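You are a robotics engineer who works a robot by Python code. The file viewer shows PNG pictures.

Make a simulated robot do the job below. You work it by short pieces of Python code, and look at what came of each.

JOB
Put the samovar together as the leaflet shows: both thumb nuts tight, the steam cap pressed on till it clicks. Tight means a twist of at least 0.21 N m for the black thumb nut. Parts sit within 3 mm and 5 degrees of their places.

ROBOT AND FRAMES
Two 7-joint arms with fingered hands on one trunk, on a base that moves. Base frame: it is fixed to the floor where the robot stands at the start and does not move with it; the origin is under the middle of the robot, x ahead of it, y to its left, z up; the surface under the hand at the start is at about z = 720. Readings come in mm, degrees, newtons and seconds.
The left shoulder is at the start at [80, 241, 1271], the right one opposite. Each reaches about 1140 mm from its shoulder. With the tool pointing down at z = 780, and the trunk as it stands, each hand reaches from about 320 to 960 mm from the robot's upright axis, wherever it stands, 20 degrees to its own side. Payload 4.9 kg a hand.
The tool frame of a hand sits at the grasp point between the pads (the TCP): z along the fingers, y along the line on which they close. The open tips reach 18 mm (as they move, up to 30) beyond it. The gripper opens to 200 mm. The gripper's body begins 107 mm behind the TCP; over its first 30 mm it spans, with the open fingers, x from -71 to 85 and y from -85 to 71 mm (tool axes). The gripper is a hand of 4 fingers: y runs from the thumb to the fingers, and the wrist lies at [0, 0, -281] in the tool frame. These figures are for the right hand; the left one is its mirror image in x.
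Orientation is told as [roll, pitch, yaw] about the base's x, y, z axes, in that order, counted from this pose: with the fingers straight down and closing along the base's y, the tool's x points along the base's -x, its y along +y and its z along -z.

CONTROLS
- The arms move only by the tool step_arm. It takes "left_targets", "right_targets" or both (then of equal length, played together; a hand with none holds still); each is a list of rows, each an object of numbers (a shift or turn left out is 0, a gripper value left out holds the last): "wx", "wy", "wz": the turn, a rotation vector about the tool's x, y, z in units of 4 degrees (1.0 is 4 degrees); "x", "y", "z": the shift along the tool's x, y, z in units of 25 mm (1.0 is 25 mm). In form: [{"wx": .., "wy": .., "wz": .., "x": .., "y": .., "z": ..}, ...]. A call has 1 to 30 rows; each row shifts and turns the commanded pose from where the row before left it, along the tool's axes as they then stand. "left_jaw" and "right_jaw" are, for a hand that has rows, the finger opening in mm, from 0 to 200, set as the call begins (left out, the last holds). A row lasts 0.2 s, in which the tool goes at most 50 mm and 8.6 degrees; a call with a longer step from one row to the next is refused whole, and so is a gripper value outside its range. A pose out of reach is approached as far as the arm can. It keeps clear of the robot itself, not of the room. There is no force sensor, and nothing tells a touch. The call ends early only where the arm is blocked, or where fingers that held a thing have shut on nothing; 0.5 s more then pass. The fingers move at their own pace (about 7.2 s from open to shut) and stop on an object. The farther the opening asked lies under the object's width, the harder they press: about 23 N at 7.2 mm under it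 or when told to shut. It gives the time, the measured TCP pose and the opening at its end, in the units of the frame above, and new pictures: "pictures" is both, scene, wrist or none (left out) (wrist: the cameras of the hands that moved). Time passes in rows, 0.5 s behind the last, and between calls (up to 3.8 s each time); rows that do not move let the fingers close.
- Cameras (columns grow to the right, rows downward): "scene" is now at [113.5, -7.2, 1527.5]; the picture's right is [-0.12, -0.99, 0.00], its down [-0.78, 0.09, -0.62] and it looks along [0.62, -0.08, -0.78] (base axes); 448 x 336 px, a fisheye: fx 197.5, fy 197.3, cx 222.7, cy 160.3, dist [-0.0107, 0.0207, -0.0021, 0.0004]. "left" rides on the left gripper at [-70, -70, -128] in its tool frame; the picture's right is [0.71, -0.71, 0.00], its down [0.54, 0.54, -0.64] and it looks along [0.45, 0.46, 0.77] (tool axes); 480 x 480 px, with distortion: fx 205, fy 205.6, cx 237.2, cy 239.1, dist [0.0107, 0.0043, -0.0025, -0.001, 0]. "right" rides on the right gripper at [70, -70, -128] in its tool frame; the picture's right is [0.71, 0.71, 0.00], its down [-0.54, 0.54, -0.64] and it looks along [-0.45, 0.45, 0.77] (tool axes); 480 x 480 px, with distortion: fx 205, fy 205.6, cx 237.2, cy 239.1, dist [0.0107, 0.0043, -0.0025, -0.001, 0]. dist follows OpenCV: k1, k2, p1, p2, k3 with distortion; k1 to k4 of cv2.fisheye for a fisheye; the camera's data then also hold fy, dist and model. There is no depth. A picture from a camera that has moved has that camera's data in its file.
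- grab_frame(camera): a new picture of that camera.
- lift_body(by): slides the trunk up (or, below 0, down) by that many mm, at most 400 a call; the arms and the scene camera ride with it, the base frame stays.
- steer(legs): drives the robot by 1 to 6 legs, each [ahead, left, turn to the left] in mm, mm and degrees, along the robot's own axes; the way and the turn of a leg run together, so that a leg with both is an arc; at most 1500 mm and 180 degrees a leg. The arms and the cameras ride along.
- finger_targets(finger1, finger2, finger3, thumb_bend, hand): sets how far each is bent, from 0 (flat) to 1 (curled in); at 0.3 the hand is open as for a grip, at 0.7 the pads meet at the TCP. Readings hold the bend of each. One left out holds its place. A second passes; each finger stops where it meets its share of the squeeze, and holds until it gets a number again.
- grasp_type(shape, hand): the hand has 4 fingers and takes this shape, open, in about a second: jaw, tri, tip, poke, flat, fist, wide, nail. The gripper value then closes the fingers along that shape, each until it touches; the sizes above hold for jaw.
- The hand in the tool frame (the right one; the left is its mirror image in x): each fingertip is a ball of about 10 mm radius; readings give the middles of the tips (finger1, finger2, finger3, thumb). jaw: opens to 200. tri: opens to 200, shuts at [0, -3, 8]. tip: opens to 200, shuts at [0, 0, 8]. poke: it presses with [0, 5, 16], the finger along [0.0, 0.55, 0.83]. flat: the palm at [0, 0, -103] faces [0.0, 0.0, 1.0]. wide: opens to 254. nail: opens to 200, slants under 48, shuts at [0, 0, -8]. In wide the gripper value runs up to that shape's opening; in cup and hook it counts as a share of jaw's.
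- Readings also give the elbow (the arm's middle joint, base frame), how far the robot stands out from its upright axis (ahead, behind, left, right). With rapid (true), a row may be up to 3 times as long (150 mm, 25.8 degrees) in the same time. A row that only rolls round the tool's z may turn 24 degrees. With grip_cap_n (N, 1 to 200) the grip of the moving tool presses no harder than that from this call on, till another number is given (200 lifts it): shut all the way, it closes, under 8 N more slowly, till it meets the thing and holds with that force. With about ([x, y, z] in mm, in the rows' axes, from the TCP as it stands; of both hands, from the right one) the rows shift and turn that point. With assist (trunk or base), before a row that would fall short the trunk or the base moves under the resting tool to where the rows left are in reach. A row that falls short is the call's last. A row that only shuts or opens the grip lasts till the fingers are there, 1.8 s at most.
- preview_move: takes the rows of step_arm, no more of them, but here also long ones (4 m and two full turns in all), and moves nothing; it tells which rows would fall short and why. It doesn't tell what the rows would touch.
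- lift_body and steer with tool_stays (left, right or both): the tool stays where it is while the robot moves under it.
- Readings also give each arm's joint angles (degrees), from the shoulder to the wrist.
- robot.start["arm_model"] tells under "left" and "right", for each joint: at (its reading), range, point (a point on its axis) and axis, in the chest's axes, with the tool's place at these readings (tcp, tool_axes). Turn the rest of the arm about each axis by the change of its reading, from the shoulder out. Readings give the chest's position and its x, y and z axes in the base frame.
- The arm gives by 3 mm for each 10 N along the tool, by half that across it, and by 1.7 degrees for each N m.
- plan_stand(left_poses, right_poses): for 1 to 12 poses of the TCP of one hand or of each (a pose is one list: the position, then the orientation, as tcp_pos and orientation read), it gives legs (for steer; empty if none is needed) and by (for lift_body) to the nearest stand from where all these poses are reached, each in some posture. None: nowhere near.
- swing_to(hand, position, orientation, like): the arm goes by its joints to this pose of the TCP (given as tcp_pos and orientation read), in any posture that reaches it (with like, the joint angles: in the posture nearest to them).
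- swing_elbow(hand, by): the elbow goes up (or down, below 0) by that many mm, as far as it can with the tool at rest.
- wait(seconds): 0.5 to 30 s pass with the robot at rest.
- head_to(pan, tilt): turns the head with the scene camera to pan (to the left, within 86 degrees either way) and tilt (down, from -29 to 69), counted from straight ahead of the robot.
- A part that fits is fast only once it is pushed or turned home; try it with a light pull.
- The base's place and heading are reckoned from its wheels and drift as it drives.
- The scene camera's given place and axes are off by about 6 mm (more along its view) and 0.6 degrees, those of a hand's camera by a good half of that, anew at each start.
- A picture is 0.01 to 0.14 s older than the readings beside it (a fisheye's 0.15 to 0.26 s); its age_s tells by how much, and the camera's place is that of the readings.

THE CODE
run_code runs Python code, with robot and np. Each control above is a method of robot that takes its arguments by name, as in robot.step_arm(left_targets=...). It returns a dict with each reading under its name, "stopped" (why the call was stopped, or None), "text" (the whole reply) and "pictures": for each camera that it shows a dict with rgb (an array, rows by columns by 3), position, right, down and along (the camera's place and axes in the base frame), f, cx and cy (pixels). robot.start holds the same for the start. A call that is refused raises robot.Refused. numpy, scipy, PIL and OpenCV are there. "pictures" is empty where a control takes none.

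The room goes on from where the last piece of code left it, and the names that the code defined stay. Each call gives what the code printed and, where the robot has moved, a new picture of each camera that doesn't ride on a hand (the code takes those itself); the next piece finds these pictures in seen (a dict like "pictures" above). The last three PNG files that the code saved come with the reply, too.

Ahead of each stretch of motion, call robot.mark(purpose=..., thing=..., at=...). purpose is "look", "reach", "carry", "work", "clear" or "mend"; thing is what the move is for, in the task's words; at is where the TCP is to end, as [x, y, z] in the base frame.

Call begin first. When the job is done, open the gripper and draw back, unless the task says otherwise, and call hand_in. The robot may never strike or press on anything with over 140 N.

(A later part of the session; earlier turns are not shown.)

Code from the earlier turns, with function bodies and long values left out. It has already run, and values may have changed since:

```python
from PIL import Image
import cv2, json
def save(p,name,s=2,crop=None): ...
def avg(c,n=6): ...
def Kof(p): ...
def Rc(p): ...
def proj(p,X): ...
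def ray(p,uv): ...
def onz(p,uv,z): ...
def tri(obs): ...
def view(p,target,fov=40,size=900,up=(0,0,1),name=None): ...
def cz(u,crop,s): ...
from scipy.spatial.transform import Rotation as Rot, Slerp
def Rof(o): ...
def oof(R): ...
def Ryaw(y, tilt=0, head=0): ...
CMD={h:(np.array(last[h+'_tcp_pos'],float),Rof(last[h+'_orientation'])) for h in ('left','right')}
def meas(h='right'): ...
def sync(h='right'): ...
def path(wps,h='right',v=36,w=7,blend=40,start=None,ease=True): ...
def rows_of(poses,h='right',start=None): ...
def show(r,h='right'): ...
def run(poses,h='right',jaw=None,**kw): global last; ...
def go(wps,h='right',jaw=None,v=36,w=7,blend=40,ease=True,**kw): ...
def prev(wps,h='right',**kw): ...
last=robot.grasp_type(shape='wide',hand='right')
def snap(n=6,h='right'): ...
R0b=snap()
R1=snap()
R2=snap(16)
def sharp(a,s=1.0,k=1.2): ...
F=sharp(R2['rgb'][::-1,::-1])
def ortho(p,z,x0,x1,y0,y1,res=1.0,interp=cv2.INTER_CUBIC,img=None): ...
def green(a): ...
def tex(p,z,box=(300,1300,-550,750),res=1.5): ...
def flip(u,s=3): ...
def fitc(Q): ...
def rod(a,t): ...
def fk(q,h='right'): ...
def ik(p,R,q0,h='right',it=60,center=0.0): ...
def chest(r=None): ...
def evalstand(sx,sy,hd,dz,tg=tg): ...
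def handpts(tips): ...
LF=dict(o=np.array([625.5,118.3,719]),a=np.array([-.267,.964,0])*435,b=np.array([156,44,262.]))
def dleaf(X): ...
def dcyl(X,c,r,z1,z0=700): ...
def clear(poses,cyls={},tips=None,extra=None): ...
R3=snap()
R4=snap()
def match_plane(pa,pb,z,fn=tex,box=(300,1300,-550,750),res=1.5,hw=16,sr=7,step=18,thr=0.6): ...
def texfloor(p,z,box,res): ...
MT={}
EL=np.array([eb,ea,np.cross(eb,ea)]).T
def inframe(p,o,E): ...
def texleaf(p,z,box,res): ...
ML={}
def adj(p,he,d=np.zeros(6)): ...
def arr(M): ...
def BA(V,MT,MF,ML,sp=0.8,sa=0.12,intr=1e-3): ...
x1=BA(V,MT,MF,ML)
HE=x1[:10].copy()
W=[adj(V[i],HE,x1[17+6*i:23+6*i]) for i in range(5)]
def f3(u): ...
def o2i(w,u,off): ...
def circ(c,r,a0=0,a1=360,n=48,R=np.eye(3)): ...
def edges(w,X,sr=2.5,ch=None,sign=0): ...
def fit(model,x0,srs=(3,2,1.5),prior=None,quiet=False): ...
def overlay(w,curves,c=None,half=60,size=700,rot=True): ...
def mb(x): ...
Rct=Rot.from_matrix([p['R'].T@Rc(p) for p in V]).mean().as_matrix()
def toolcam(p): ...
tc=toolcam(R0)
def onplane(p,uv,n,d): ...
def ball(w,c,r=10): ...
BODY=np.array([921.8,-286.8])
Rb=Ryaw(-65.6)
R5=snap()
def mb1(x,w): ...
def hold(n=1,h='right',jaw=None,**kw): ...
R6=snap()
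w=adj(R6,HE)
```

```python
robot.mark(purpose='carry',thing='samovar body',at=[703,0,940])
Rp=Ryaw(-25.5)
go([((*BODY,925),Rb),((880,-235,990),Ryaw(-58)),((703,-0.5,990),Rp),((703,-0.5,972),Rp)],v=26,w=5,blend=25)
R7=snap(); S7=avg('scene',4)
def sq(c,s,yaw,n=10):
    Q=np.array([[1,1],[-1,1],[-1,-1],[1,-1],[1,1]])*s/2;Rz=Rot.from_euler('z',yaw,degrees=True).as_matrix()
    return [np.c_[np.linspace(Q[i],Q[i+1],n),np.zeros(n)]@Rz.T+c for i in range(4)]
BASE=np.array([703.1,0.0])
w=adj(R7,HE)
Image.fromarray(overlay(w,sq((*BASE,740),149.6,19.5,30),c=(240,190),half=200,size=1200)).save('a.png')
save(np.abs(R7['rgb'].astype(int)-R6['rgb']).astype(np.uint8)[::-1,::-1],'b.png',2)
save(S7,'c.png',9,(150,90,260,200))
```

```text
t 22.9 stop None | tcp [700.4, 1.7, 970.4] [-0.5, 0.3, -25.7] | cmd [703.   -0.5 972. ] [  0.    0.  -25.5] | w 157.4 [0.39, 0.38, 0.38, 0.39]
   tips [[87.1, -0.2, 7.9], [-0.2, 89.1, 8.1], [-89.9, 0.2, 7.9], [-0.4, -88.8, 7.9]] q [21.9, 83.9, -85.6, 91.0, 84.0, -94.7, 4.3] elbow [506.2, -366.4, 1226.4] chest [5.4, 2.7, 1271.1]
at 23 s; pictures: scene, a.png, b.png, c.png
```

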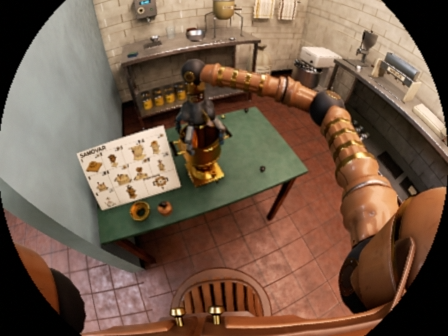

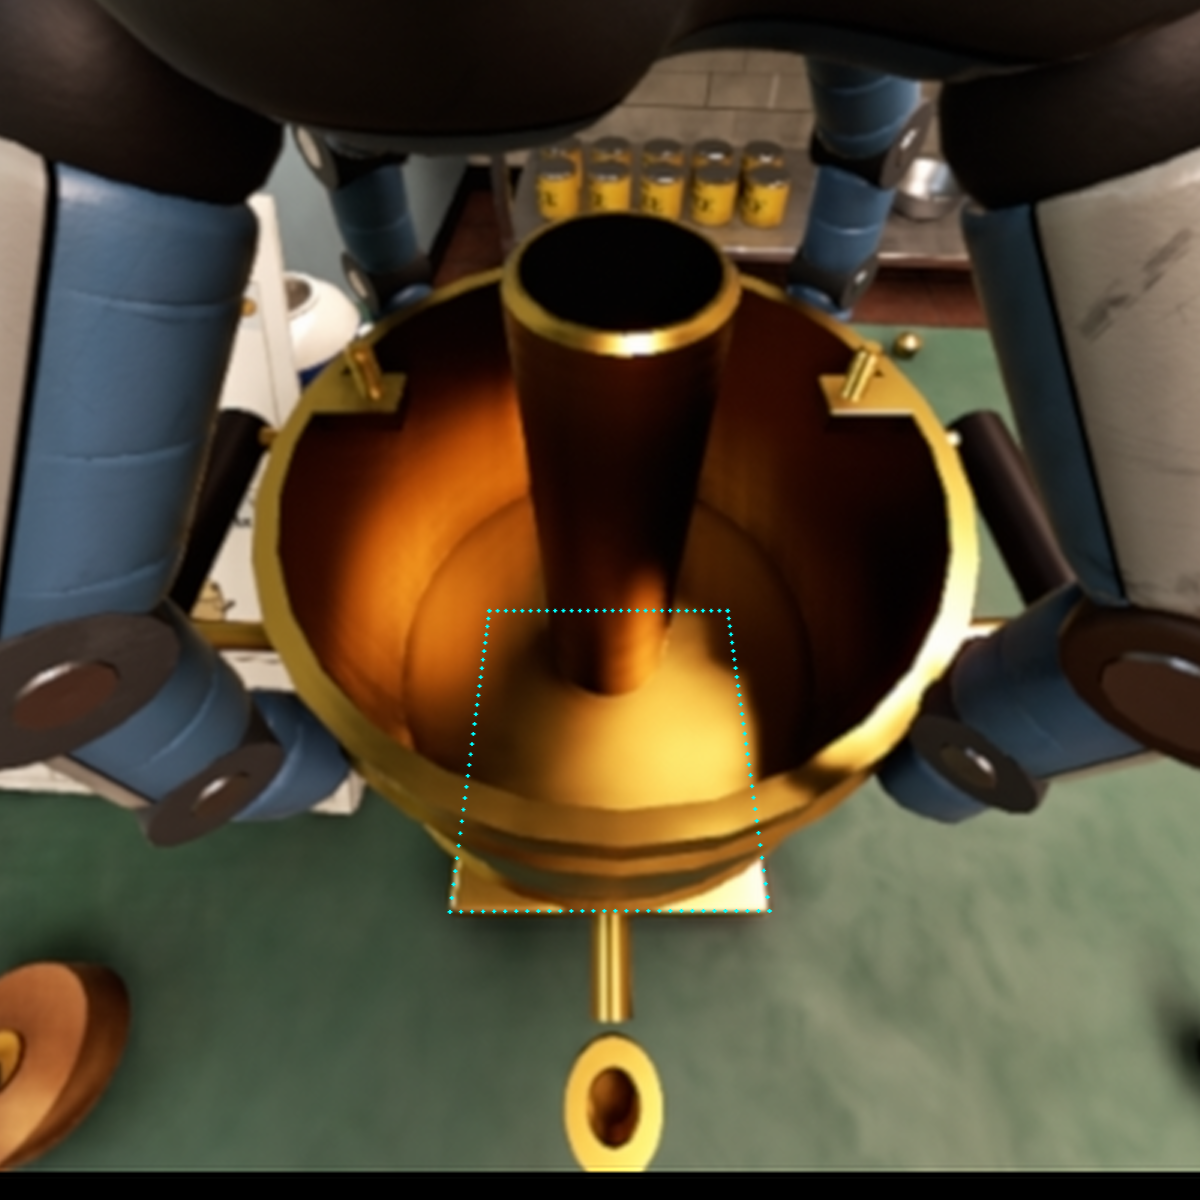

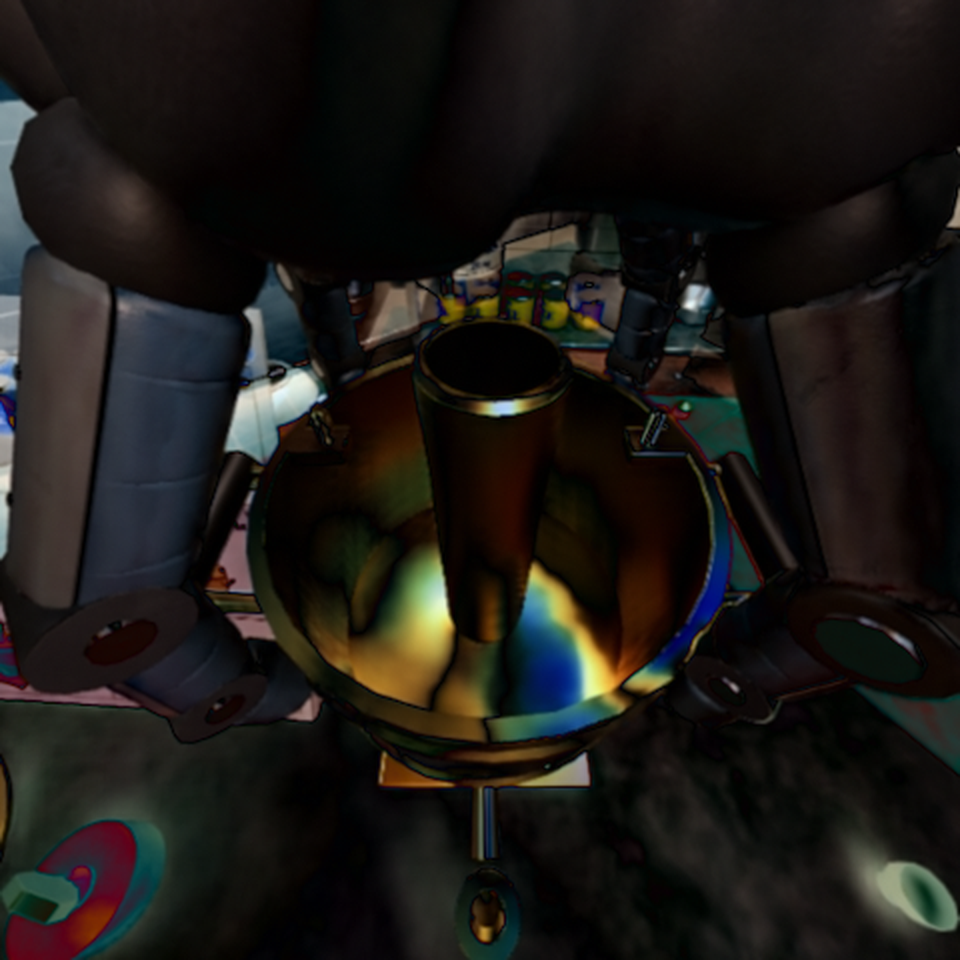

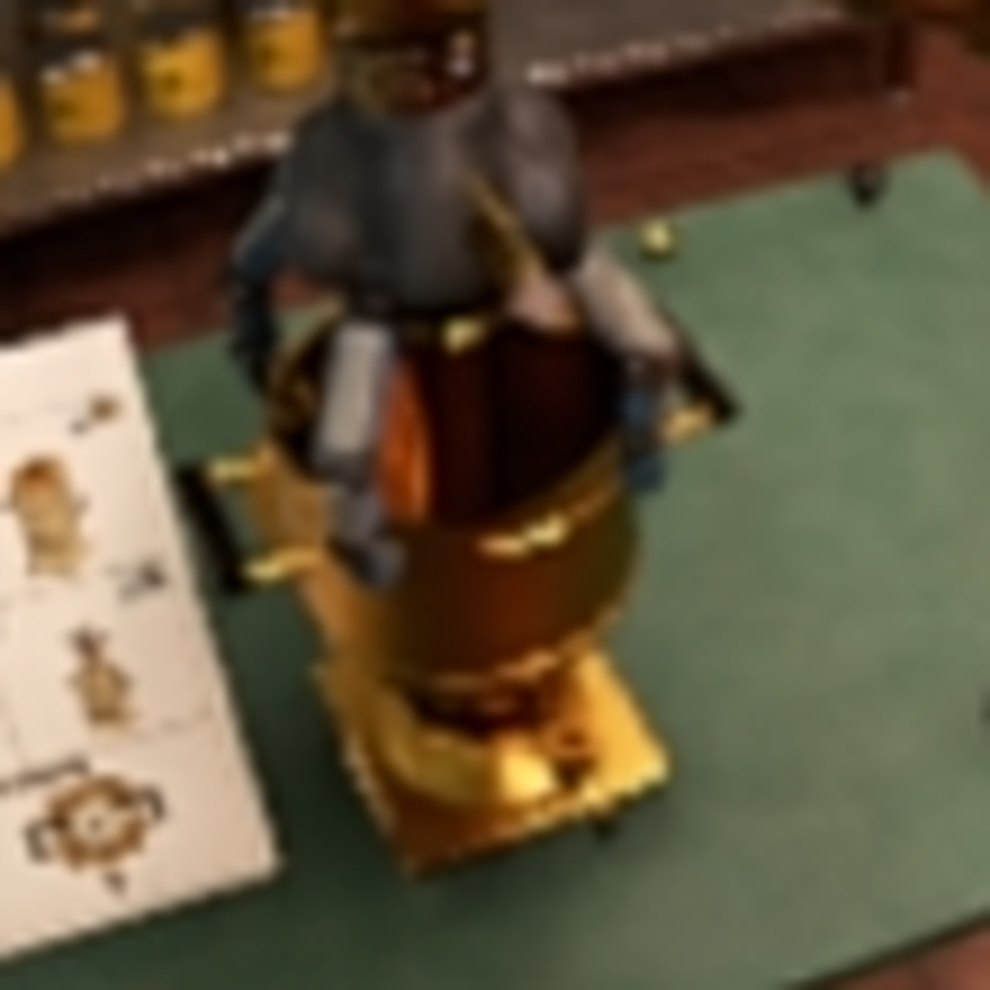

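```python
np.set_printoptions(precision=2,suppress=True)
def Tof(w):
    T=np.eye(4);T[:3,:3]=Rc(w);T[:3,3]=w['position'];return T
w7=adj(R7,HE)
def mbase(x,w=w7):
    s=sq((x[0],x[1],740),x[3],x[2],40)
    return [(w,s[0][33:39],(1,0,0),-1),(w,s[1][1:12],(1,0,0),-1),(w,s[1][28:39],(1,0,0),-1),(w,s[2][1:7],(1,0,0),-1)]
xB=fit(mbase,[*BASE,19.5,149.6])
for R_ in (R5,R6):
    w=adj(R_,HE)
    def m(x):
        cx,cy,zr,ro,ri,rt,a,rr=x;d=-np.array([np.cos(np.radians(a)),np.sin(np.radians(a))])*122.3
        return [(w,circ((cx,cy,zr),ro,70,110,12),(1,1,0),-1),(w,circ((cx,cy,zr),ro,208,248,12),(1,1,0),-1),(w,circ((cx,cy,zr),ri,65,105,12),(0,1,0),1),(w,circ((cx,cy,zr),ri,213,253,12),(0,1,0),1),(w,circ((cx,cy,zr),ri,10,40,8),(0,1,0),1),(w,circ((cx,cy,zr),ri,-81,-51,8),(0,1,0),1),(w,circ((cx,cy,zr+49.7),rt,50,270,20),(1,1,0),1),(w,circ((cx+d[0],cy+d[1],zr-110.6),rr,-140,100,16),(1,0,0),-1)]
    x=fit(m,[*BODY,897,82,76,18,-20.6,12])
    D=Tof(w7)@np.linalg.inv(Tof(w))
    foot=D@[x[0],x[1],722,1];top=D@[x[0],x[1],x[2],1];hd=D[:3,:3]@[np.cos(np.radians(x[6])),np.sin(np.radians(x[6])),0]
    print('foot',foot,'top',top,'yaw',np.degrees(np.arctan2(hd[1],hd[0])))
for k in (0,1,3,4):
    m=match_plane(W[k],w7,722.5)
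    if m: print(k,len(m),np.median([x[3] for x in m],0))
print(R6['R'].T@(R6['position']-R6['tcp']),R7['R'].T@(R7['position']-R7['tcp']), oof(Rc(R5)@Rct.T),oof(Rc(R6)@Rct.T),oof(Rc(R7)@Rct.T))
```

```text
fit [702.7    0.32  19.47 149.65] n 32 mad 0.11
fit [ 922.29 -288.19  896.57   82.99   77.42   18.66  -20.28   12.23] n 96 mad 0.19
foot [703.41   1.36 812.14   1.  ] top [704.05   0.38 986.7    1.  ] yaw 19.800788929489986
fit [ 922.28 -288.12  896.67   82.95   77.42   18.62  -20.29   12.22] n 95 mad 0.15
foot [703.42   1.28 812.19   1.  ] top [704.05   0.04 986.85   1.  ] yaw 19.75642591961267
0 10 [0.21 0.13]
1 17 [0.31 0.3 ]
3 12 [0.69 0.43]
4 9 [1.28 0.  ]
[  69.4   -70.13 -128.81] [  68.32  -70.64 -128.43] [ -0.53  -0.06 -65.78] [ -0.6   -0.09 -65.75] [ -0.33   0.27 -25.7 ]
at 23 s; pictures: none, as the robot has not moved
```

```python
def corr(frm,to,axis=None,dyaw=0,h='right'):
    # move the held thing's point frm to 'to', stand its axis upright, turn by dyaw
    Q=np.eye(3)
    if axis is not None:
        a=np.array(axis,float);a/=np.linalg.norm(a);c=np.cross(a,[0,0,1]);Q=Rot.from_rotvec(c/(np.linalg.norm(c)+1e-12)*np.arccos(a[2])).as_matrix()
    Q=Rot.from_euler('z',dyaw,degrees=True).as_matrix()@Q;p,R=CMD[h]
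    return np.array(to)+Q@(p-np.array(frm)),Q@R
Z=np.array([0,0,1.])
p,R=corr([703.4,1.3,812.2],[702.7,0.3,804],[.63,-1.1,174.6],-.3)
go([(p,R),(p-13*Z,R)],v=5,blend=1)
R8=snap(4)
def shift(a,b,c,hw=12,sr=8):
    g=lambda p:(lambda G:cv2.GaussianBlur(G,(0,0),.7)-cv2.GaussianBlur(G,(0,0),3))(np.log(p['rgb'].astype(np.float32).mean(2)+10))
    A,B=g(a),g(b);j,i=[int(round(v)) for v in c]
    m=cv2.matchTemplate(B[i-hw-sr:i+hw+sr+1,j-hw-sr:j+hw+sr+1],A[i-hw:i+hw+1,j-hw:j+hw+1],cv2.TM_CCOEFF_NORMED)
    M=cv2.resize(m,None,fx=11,fy=11,interpolation=cv2.INTER_LANCZOS4);y,x=np.unravel_index(M.argmax(),M.shape)
    return np.array([(x-5)/11-sr,(y-5)/11-sr,m.max()])
pts=[(440-u/3,390-v/3) for u,v in [(860,395),(370,395),(620,330),(612,1040)]]
print([shift(R7,R8,c) for c in pts])
```

```text
t 24.4 stop None | tcp [700.8, 1.8, 950.2] [-0.9, 0.1, -25.8] | cmd [701.72  -0.49 950.81] [ -0.24  -0.34 -25.8 ] | w 157.3 [0.39, 0.39, 0.38, 0.39]
   tips [[87.1, -0.2, 7.9], [0.1, 88.1, 8.6], [-89.9, 0.2, 7.9], [-0.4, -88.8, 7.9]] q [21.6, 82.5, -86.7, 90.5, 82.5, -94.0, 4.3] elbow [506.5, -365.5, 1214.0] chest [5.4, 2.7, 1271.1]
[array([-0.09, -0.09,  0.99]), array([0.  , 0.  , 0.97]), array([0.  , 0.18, 0.99]), array([ 0.09, -0.73,  0.98])]
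at 24 s; pictures: scene
```

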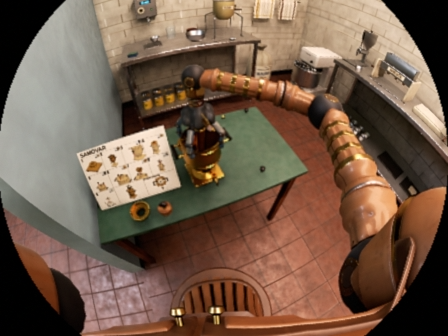

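```python
def bodyfoot(Rn):
    w=adj(Rn,HE);D=Tof(w)@np.linalg.inv(Tof(adj(R6,HE)))
    print('foot',D@[922.28,-288.12,722,1],'top',D@[922.28,-288.12,896.7,1]); return fit(lambda x:mbase(x,w),[*BASE,19.5,149.6])
bodyfoot(R8)
S8=avg('scene',4)
save(np.hstack([S7['rgb'][140:195,178:232],S8['rgb'][140:195,178:232]]),'a.png',12)
```

```text
foot [702.94  -0.1  790.58   1.  ] top [703.97   0.86 965.27   1.  ]
fit [702.09   0.16  19.38 149.17] n 31 mad 0.12
at 24 s; pictures: a.png
```

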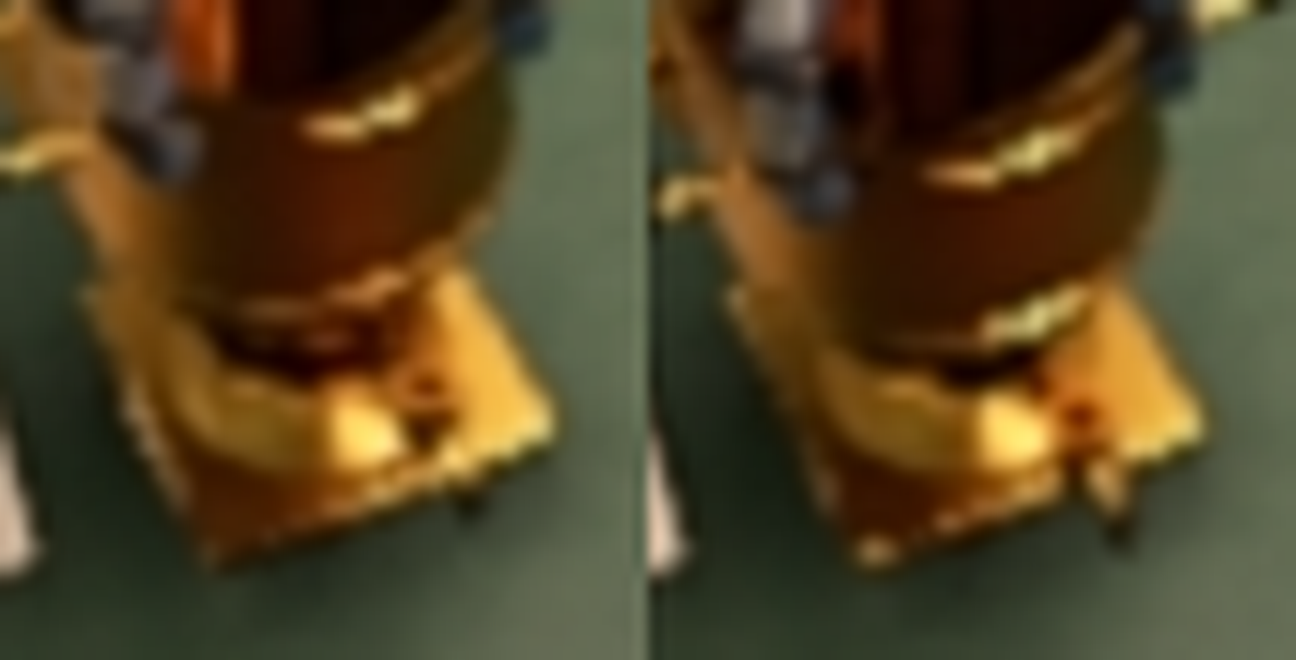

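```python
p,R=CMD['right']
go([(p-13.5*Z,R)],v=5)
R9=snap(4)
print([shift(R7,R9,c) for c in pts]); bodyfoot(R9)
```

```text
t 25.7 stop None | tcp [699.6, 2.1, 942.9] [-0.7, -0.2, -26.0] | cmd [701.72  -0.49 937.31] [ -0.24  -0.34 -25.8 ] | w 157.3 [0.39, 0.39, 0.38, 0.39]
   tips [[87.1, -0.2, 7.9], [0.1, 88.1, 8.6], [-89.9, 0.2, 7.9], [-0.4, -88.8, 7.9]] q [21.7, 82.2, -87.3, 90.5, 82.0, -93.2, 4.3] elbow [507.4, -365.1, 1212.8] chest [2.9, 3.8, 1269.6]
[array([-0.36,  0.  ,  0.99]), array([0.18, 0.  , 0.94]), array([-0.64,  0.55,  0.96]), array([ 0.09, -0.82,  0.98])]
foot [703.63   1.55 784.37   1.  ] top [703.46   1.66 959.07   1.  ]
fit [703.04   1.83  19.38 149.56] n 32 mad 0.08
at 26 s; pictures: scene
```

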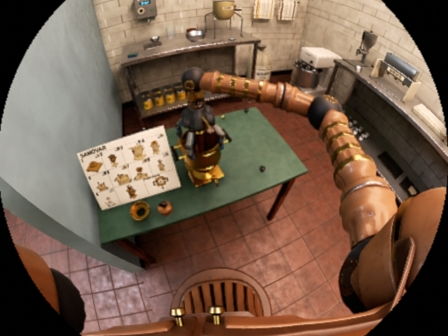

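```python
w9=adj(R9,HE)
KV=[view(w,(503,192,765),fov=f,size=600) for w,f in ((W[0],12),(W[1],18),(w7,22),(W[2],28))]
save(np.vstack([np.hstack([KV[0]['rgb'],KV[1]['rgb']]),np.hstack([KV[2]['rgb'],KV[3]['rgb']])]),'a.png',1)
save(F,'b.png',20,(275,180,335,245))
save(sharp(R6['rgb'][::-1,::-1]),'c.png',10,(205,380,285,480))
```

```text
at 26 s; pictures: a.png, b.png, c.png
```

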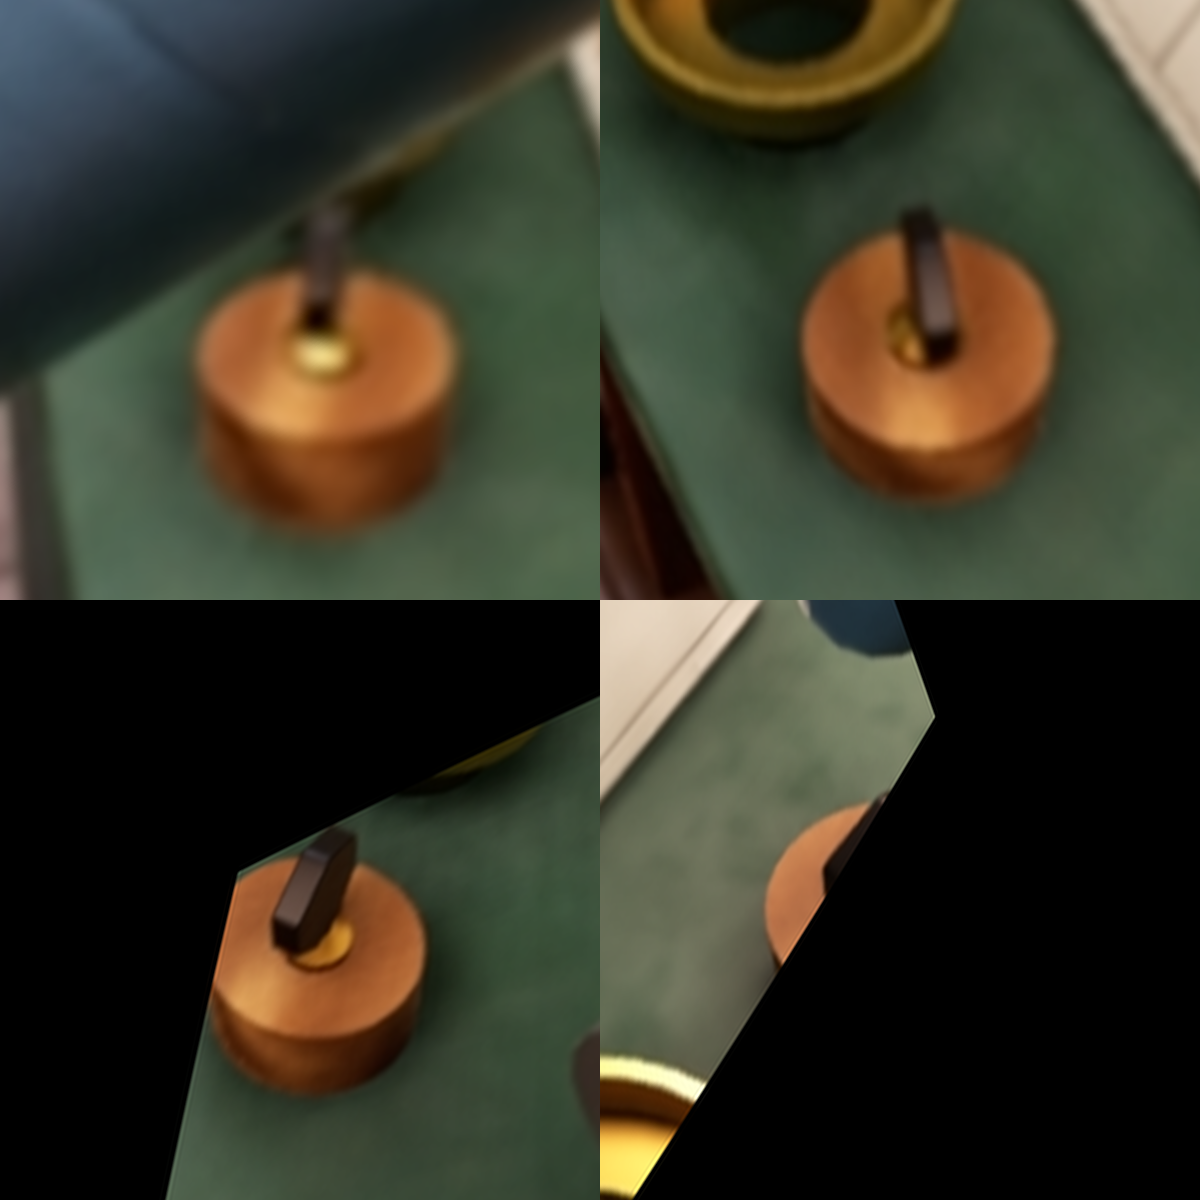

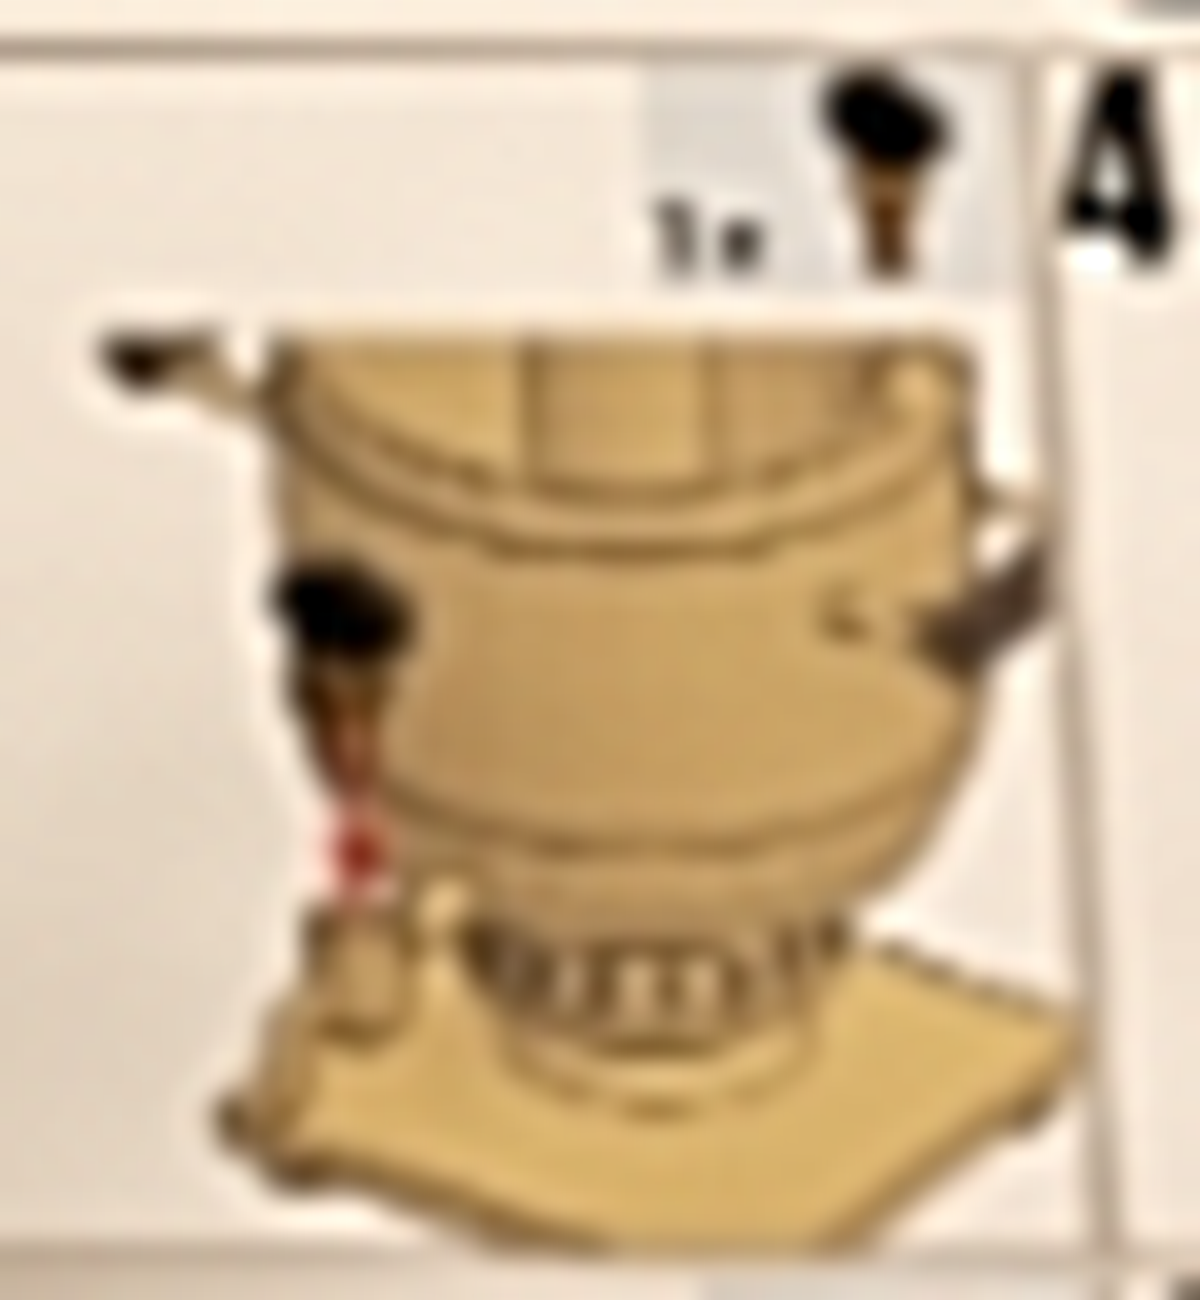

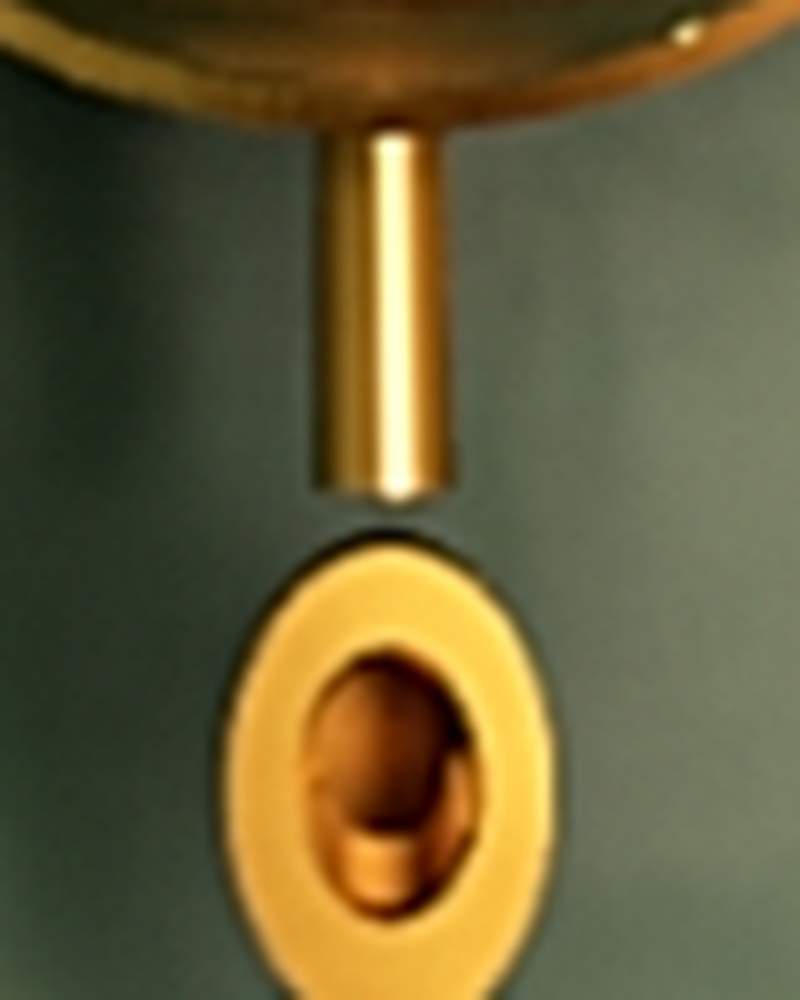

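```python
for n,us in dict(holder=[(327,352),(329,340),(318,346)],collar=[(325,350),(320,338),(322,342)],endtop=[(318,305),(340,332),(285,320)],endbot=[(318,330),(340,362),(288,350)],far=[(332,205),(317,208),(343,230)]).items():
    print(n,tri(list(zip(KV,us))))
print(tri([(KV[1],(328,262)),(KV[2],(308,268))]))
ims=[ortho(w,z,460,550,145,235,.25)[0] for z in (752,775) for w in (W[0],W[1],w7,w9)]
save(np.vstack([np.hstack(ims[:4]),np.hstack(ims[4:])]),'a.png',1)
```

```text
holder (array([509.79, 188.1 , 752.17]), [array([-0.5,  1.7]), array([ 1.5, -3.5]), array([-1.9,  0.8])])
collar (array([508.79, 191.62, 748.99]), [array([-1.2,  3.9]), array([ 3.6, -6.6]), array([-3.8,  0.6])])
endtop (array([508.47, 173.1 , 780.67]), [array([-3.1, -3.4]), array([-0.8, -1.2]), array([2. , 4.8])])
endbot (array([509.11, 170.45, 773.34]), [array([-1.6,  3.8]), array([ 3.7, -5.5]), array([-3.1, -0.1])])
far (array([509.33, 204.57, 784.27]), [array([0.4, 0.1]), array([-0.1, -0.7]), array([-0.5,  0.4])])
(array([508.28, 185.95, 789.47]), [array([0. , 0.7]), array([ 0.3, -0.6])])
at 26 s; pictures: a.png
```

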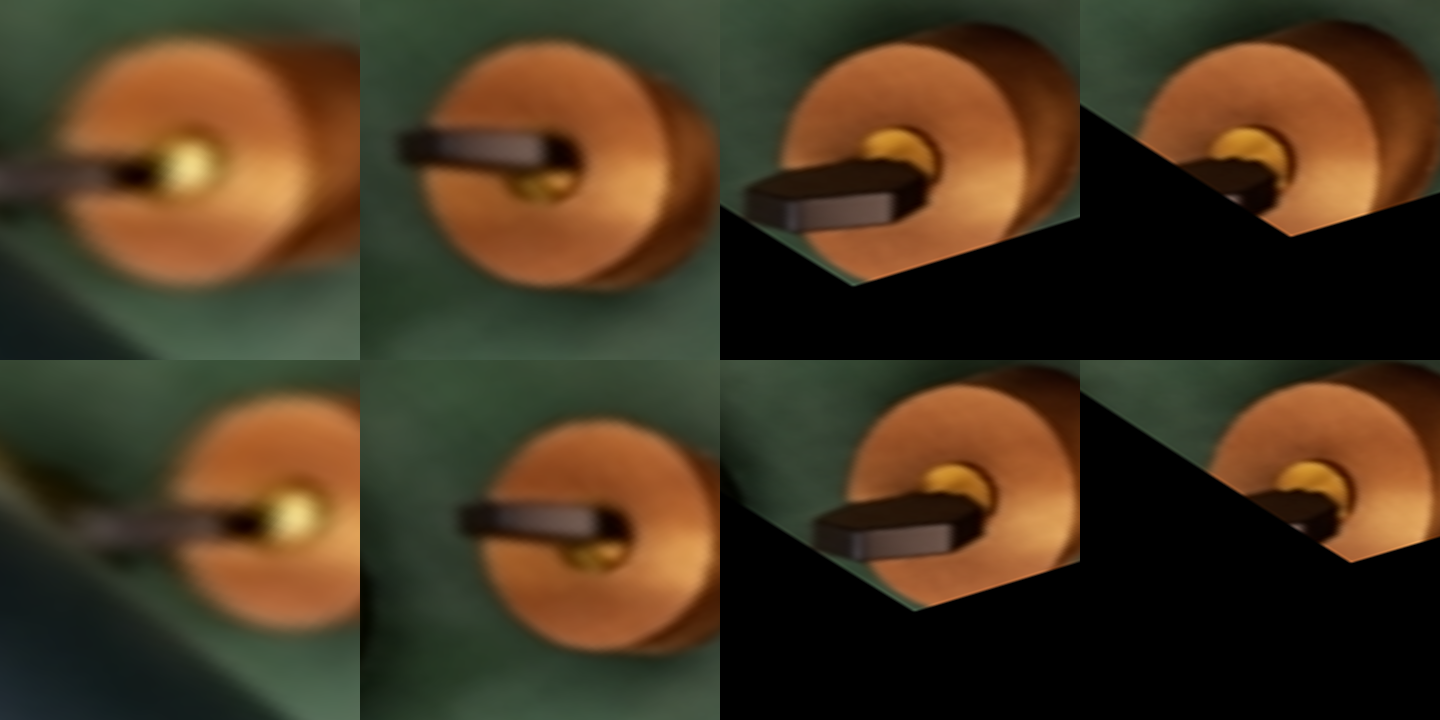

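```python
robot.mark(purpose='clear',thing='samovar body',at=[701,0,1010])
p,R=CMD['right']
run([(p+3*Z,R),(p+5*Z,R),(p+5*Z,R)],jaw=196)
R10=snap(); w10=adj(R10,HE)
def mbody(x,w):
    cx,cy,zr,ro,ri,rt,a,rr=x;d=-np.array([np.cos(np.radians(a)),np.sin(np.radians(a))])*122.3;o=40
    return [(w,circ((cx,cy,zr),ro,70+o,110+o,12),None),(w,circ((cx,cy,zr),ro,208+o,248+o,12),(1,1,0),-1),(w,circ((cx,cy,zr),ri,65+o,105+o,12),(0,1,0),1),(w,circ((cx,cy,zr),ri,213+o,253+o,12),(0,1,0),1),(w,circ((cx,cy,zr),ri,10+o,40+o,8),(0,1,0),1),(w,circ((cx,cy,zr),ri,-81+o,-51+o,8),(0,1,0),1),(w,circ((cx,cy,zr+49.7),rt,50+o,270+o,20),(1,1,0),1),(w,circ((cx+d[0],cy+d[1],zr-110.6),rr,-140+o,100+o,16),(1,0,0),-1)]
xs=fit(lambda x:mbody(x,w10),[703,1,959,83,77.4,18.6,19.5,12.2]); fit(lambda x:mbase(x,w10),[*BASE,19.5,149.6])
Image.fromarray(overlay(w10,[m[1] for m in mbody(xs,w10)],c=(240,190),half=200,size=1000)).save('a.png')
Rk=Ryaw(1.5,40,1.5); KEY=np.array([509,188.5,775.])
wa=[((701,0,1012),R),((560,30,1005),Ryaw(-14,14,10))]; wb=[(KEY-8*Rk[:,2]+[-8,0,55],Rk)]
CY=dict(body=((703,1),85,960),stud=((703,1),68,978),tube=((703,1),23,1010))
clear(path(wa+wb,blend=25),CY); prev(wa+wb+[(KEY-8*Rk[:,2],Rk)]);
```

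```text
t 26.9 stop None | tcp [701.5, 1.6, 941.5] [-0.5, -0.3, -25.8] | cmd [701.72  -0.49 942.31] [ -0.24  -0.34 -25.8 ] | w 189.6 [0.3, 0.31, 0.3, 0.33]
   tips [[110.2, -0.2, 7.9], [0.7, 106.7, 7.7], [-109.0, -0.4, 8.9], [-0.5, -106.0, 9.1]] q [21.8, 82.1, -87.3, 90.5, 81.7, -93.1, 4.1] elbow [506.8, -365.2, 1211.7] chest [5.0, 3.8, 1269.5]
fit [700.96  -0.5  957.55  82.89  77.52  18.93  19.68  12.21] n 95 mad 0.13
fit [700.71  -0.73  19.28 149.19] n 32 mad 0.12
leaf [50, 57, 68, 84, 109, 138, 163, 164, 146, 129, 118, 112, 107, 103, 101]
body [7, 14, 32, 38, 41, 45, 47, 35, 19, 11, 35, 63, 92, 114, 119]
stud [21, 26, 28, 20, 23, 27, 29, 17, 4, 24, 52, 80, 109, 131, 136]
tube [43, 59, 62, 35, 4, -4, 0, 19, 43, 69, 97, 125, 154, 176, 181]
16 every row is in reach
right fingertips at the last pose, as now bent (base frame): [[424.0, 188.0, 704.0], [505.0, 297.0, 774.0], [592.0, 193.0, 842.0], [511.0, 84.0, 774.0]]
at 27 s; pictures: scene, a.png
```

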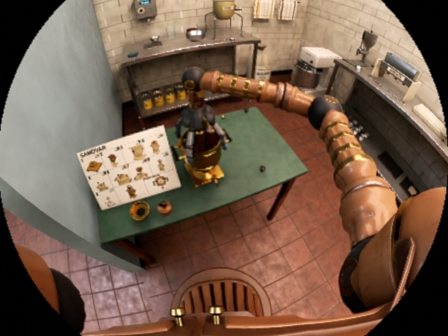

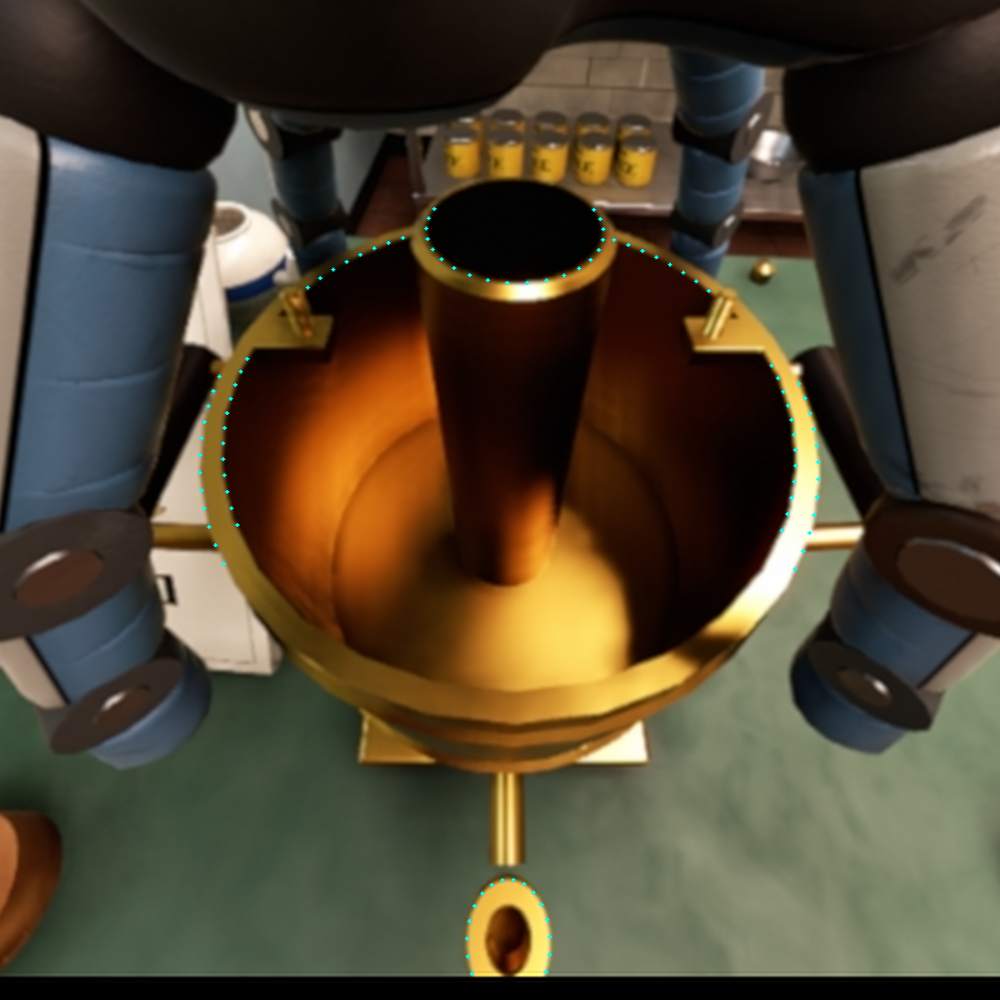

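```python
wa=[((701,0,1045),R),((610,-10,1040),Ryaw(-21,6,15)),((525,50,960),Ryaw(-10,22,8))]
pre=KEY-8*Rk[:,2]+[-4,0,52]
clear(path(wa,blend=25),CY)
go(wa,blend=25)
R11=snap()
robot.mark(purpose='reach',thing='tap key',at=[float(v) for v in KEY-8*Rk[:,2]])
last=robot.finger_targets(finger1=0.08,finger2=0.59,finger3=0.635,thumb_bend=0.59,hand='right'); show(last)
go([(pre,Rk)])
R12=snap()
save(R11['rgb'][::-1,::-1],'a.png',2.5,(0,100,480,480)); save(R12['rgb'][::-1,::-1],'b.png',2.5,(0,100,480,480))
```

```text
leaf [50, 57, 70, 87, 110, 137, 152, 159, 168, 174, 172]
body [7, 15, 44, 65, 68, 69, 62, 49, 36, 25, 20]
stud [21, 26, 39, 53, 50, 51, 44, 31, 18, 7, 7]
tube [44, 59, 70, 69, 48, 32, 17, 1, 14, 35, 47]
t 29.7 stop None | tcp [522.4, 53.5, 959.2] [6.5, -20.6, -11.2] | cmd [525.  50. 960.] [  7.12 -20.87 -11.31] | w 195.8 [0.31, 0.31, 0.31, 0.31]
   tips [[108.1, -0.1, 8.2], [-0.2, 108.2, 8.2], [-108.3, 0.3, 9.3], [0.5, -108.8, 8.3]] q [21.6, 85.1, -94.3, 130.0, 62.1, -94.1, 27.8] elbow [509.0, -365.0, 1226.9] chest [3.6, 4.5, 1268.2]
t 31.0 stop None | tcp [522.5, 53.7, 959.7] [6.5, -20.5, -11.2] | cmd [525.  50. 960.] [  7.12 -20.87 -11.31] | w 132.3 [0.11, 0.47, 0.47, 0.59]
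   tips [[138.1, -0.3, -9.5], [0.1, 65.3, 14.4], [-66.8, -0.1, 14.4], [-0.7, -46.4, 13.8]] q [21.6, 85.1, -94.1, 130.0, 62.2, -94.1, 27.7] elbow [509.0, -365.0, 1226.9] chest [3.6, 4.5, 1268.2]
t 33.0 stop None | tcp [499.6, 189.5, 830.1] [-0.4, -39.8, 1.8] | cmd [499.86 188.37 833.13] [ -0.  -40.    1.5] | w 129.3 [0.11, 0.59, 0.63, 0.59]
   tips [[138.1, -0.3, -9.5], [-0.6, 37.0, 8.9], [-26.6, 0.1, 7.8], [-0.3, -37.2, 9.0]] q [-5.4, 79.2, -112.8, 114.7, 37.4, -98.1, 35.8] elbow [510.7, -162.0, 1174.9] chest [4.6, 4.0, 1271.3]
at 33 s; pictures: scene, a.png, b.png
```

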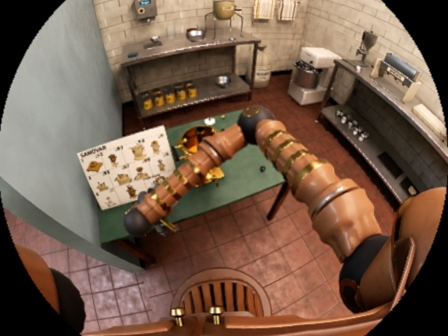

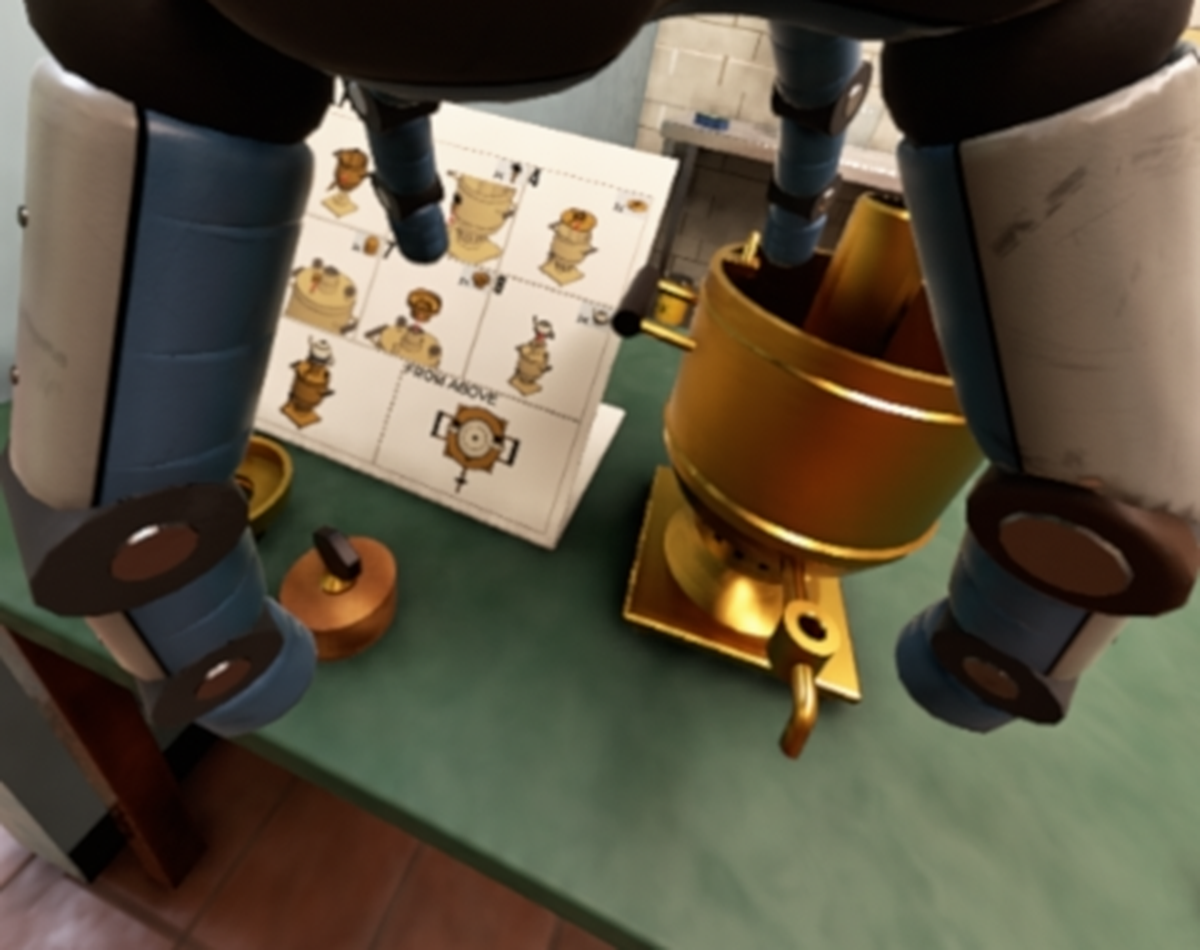

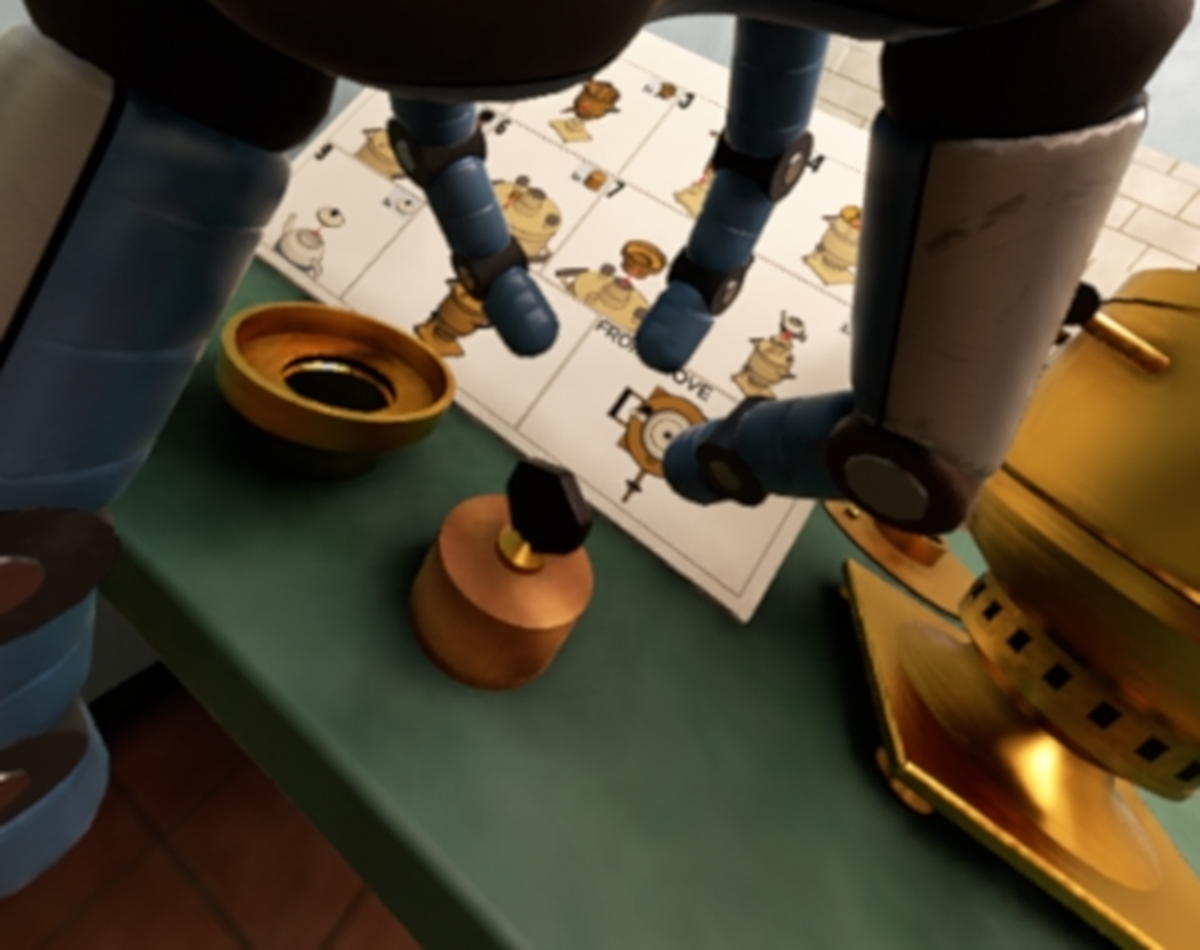

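```python
V=[R0b,R1,R2,R3,R4,R7,R11,R12,R5,R10]
for j in range(5,len(V)):
    for i in range(j):
        m=match_plane(adj(V[i],HE),adj(V[j],HE),722.5); MT[i,j]=m
        if m: print(i,j,len(m),np.median([x[3] for x in m],0),np.std([x[3] for x in m],0))
EL2=EL@Rot.from_rotvec(np.radians([x1[13],x1[14],0])).as_matrix()
for i,j in [(1,6),(2,6),(1,7),(2,7),(6,7)]:
    m=match_plane(inframe(adj(V[i],HE),LF['o'],EL2),inframe(adj(V[j],HE),LF['o'],EL2),x1[12],texleaf,(-20,320,-20,450),1.5,hw=12,sr=6,step=16,thr=.8);ML[i,j]=m
    if m: print('leaf',i,j,len(m),np.median([x[3] for x in m],0),np.std([x[3] for x in m],0))
x3=BA(V,MT,{},ML)
```

```text
0 5 8 [-0.02 -0.06] [0.97 0.52]
1 5 18 [0.94 0.8 ] [0.35 0.4 ]
3 5 13 [1.5  0.11] [0.79 0.23]
4 5 8 [ 0.69 -0.14] [0.39 0.31]
0 6 12 [1.45 0.4 ] [0.46 1.2 ]
1 6 23 [2.34 1.99] [0.62 0.44]
3 6 7 [3.89 1.3 ] [1.16 0.45]
4 6 2 [3.27 1.23] [0.25 0.07]
5 6 12 [1.52 1.4 ] [0.93 0.31]
1 7 5 [-1.12  3.26] [0.35 1.05]
3 7 1 [-1.74  1.15] [0. 0.]
5 7 1 [-2.06  0.99] [0. 0.]
6 7 3 [-2.24  0.43] [0.71 1.18]
0 8 3 [-2.22 -1.8 ] [0.57 2.09]
3 8 3 [-0.04 -1.68] [0.75 1.01]
4 8 3 [-0.91 -1.64] [0.42 0.56]
0 9 4 [-1.6  -0.85] [0.46 0.55]
1 9 8 [-0.76  0.18] [0.63 0.25]
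3 9 6 [-0.67 -0.45] [0.28 0.39]
4 9 1 [-1.55 -1.03] [0. 0.]
5 9 10 [-1.95 -0.77] [0.42 0.38]
6 9 4 [-3.8  -1.78] [0.93 0.28]
7 9 2 [ 0.79 -2.69] [0.43 0.61]
leaf 1 6 72 [2.68 0.02] [0.38 0.35]
leaf 2 6 62 [1.92 1.11] [0.17 0.23]
leaf 1 7 30 [1.34 1.7 ] [0.22 0.21]
leaf 2 7 34 [0.69 3.21] [0.85 0.63]
leaf 6 7 21 [-1.47  1.85] [0.28 0.37]
cost 402.43644593714583 3569 
he [ 1.46  1.09  0.42 -0.18 -0.26 -0.13  0.   -0.   -0.   -0.  ] 
sd [0.89 0.97 1.36 0.09 0.08 0.09 0.   0.   0.   0.  ] 
planes [ 2.6  -0.    4.08 -0.67 -1.72 -0.35  0.08] [1.38 3.   1.34 0.09 0.09 0.08 0.09]
[[-0.12 -0.62 -0.61  0.1   0.    0.1 ]
 [ 0.87  0.41 -0.24  0.08 -0.   -0.03]
 [-0.48  0.32  0.95  0.02  0.04  0.04]
 [ 0.51 -0.25 -0.47 -0.06 -0.01  0.11]
 [-0.46 -0.32  0.26 -0.07  0.01  0.01]
 [-0.18  0.33 -0.7  -0.05 -0.02 -0.11]
 [-1.68  0.05  0.02 -0.1   0.07 -0.11]
 [ 0.68 -0.72  0.28 -0.02  0.03 -0.07]
 [ 0.01  0.42  0.61  0.05 -0.01 -0.01]
 [ 0.86  0.37 -0.1   0.04 -0.12  0.02]]
at 33 s; pictures: none, as the robot has not moved
```

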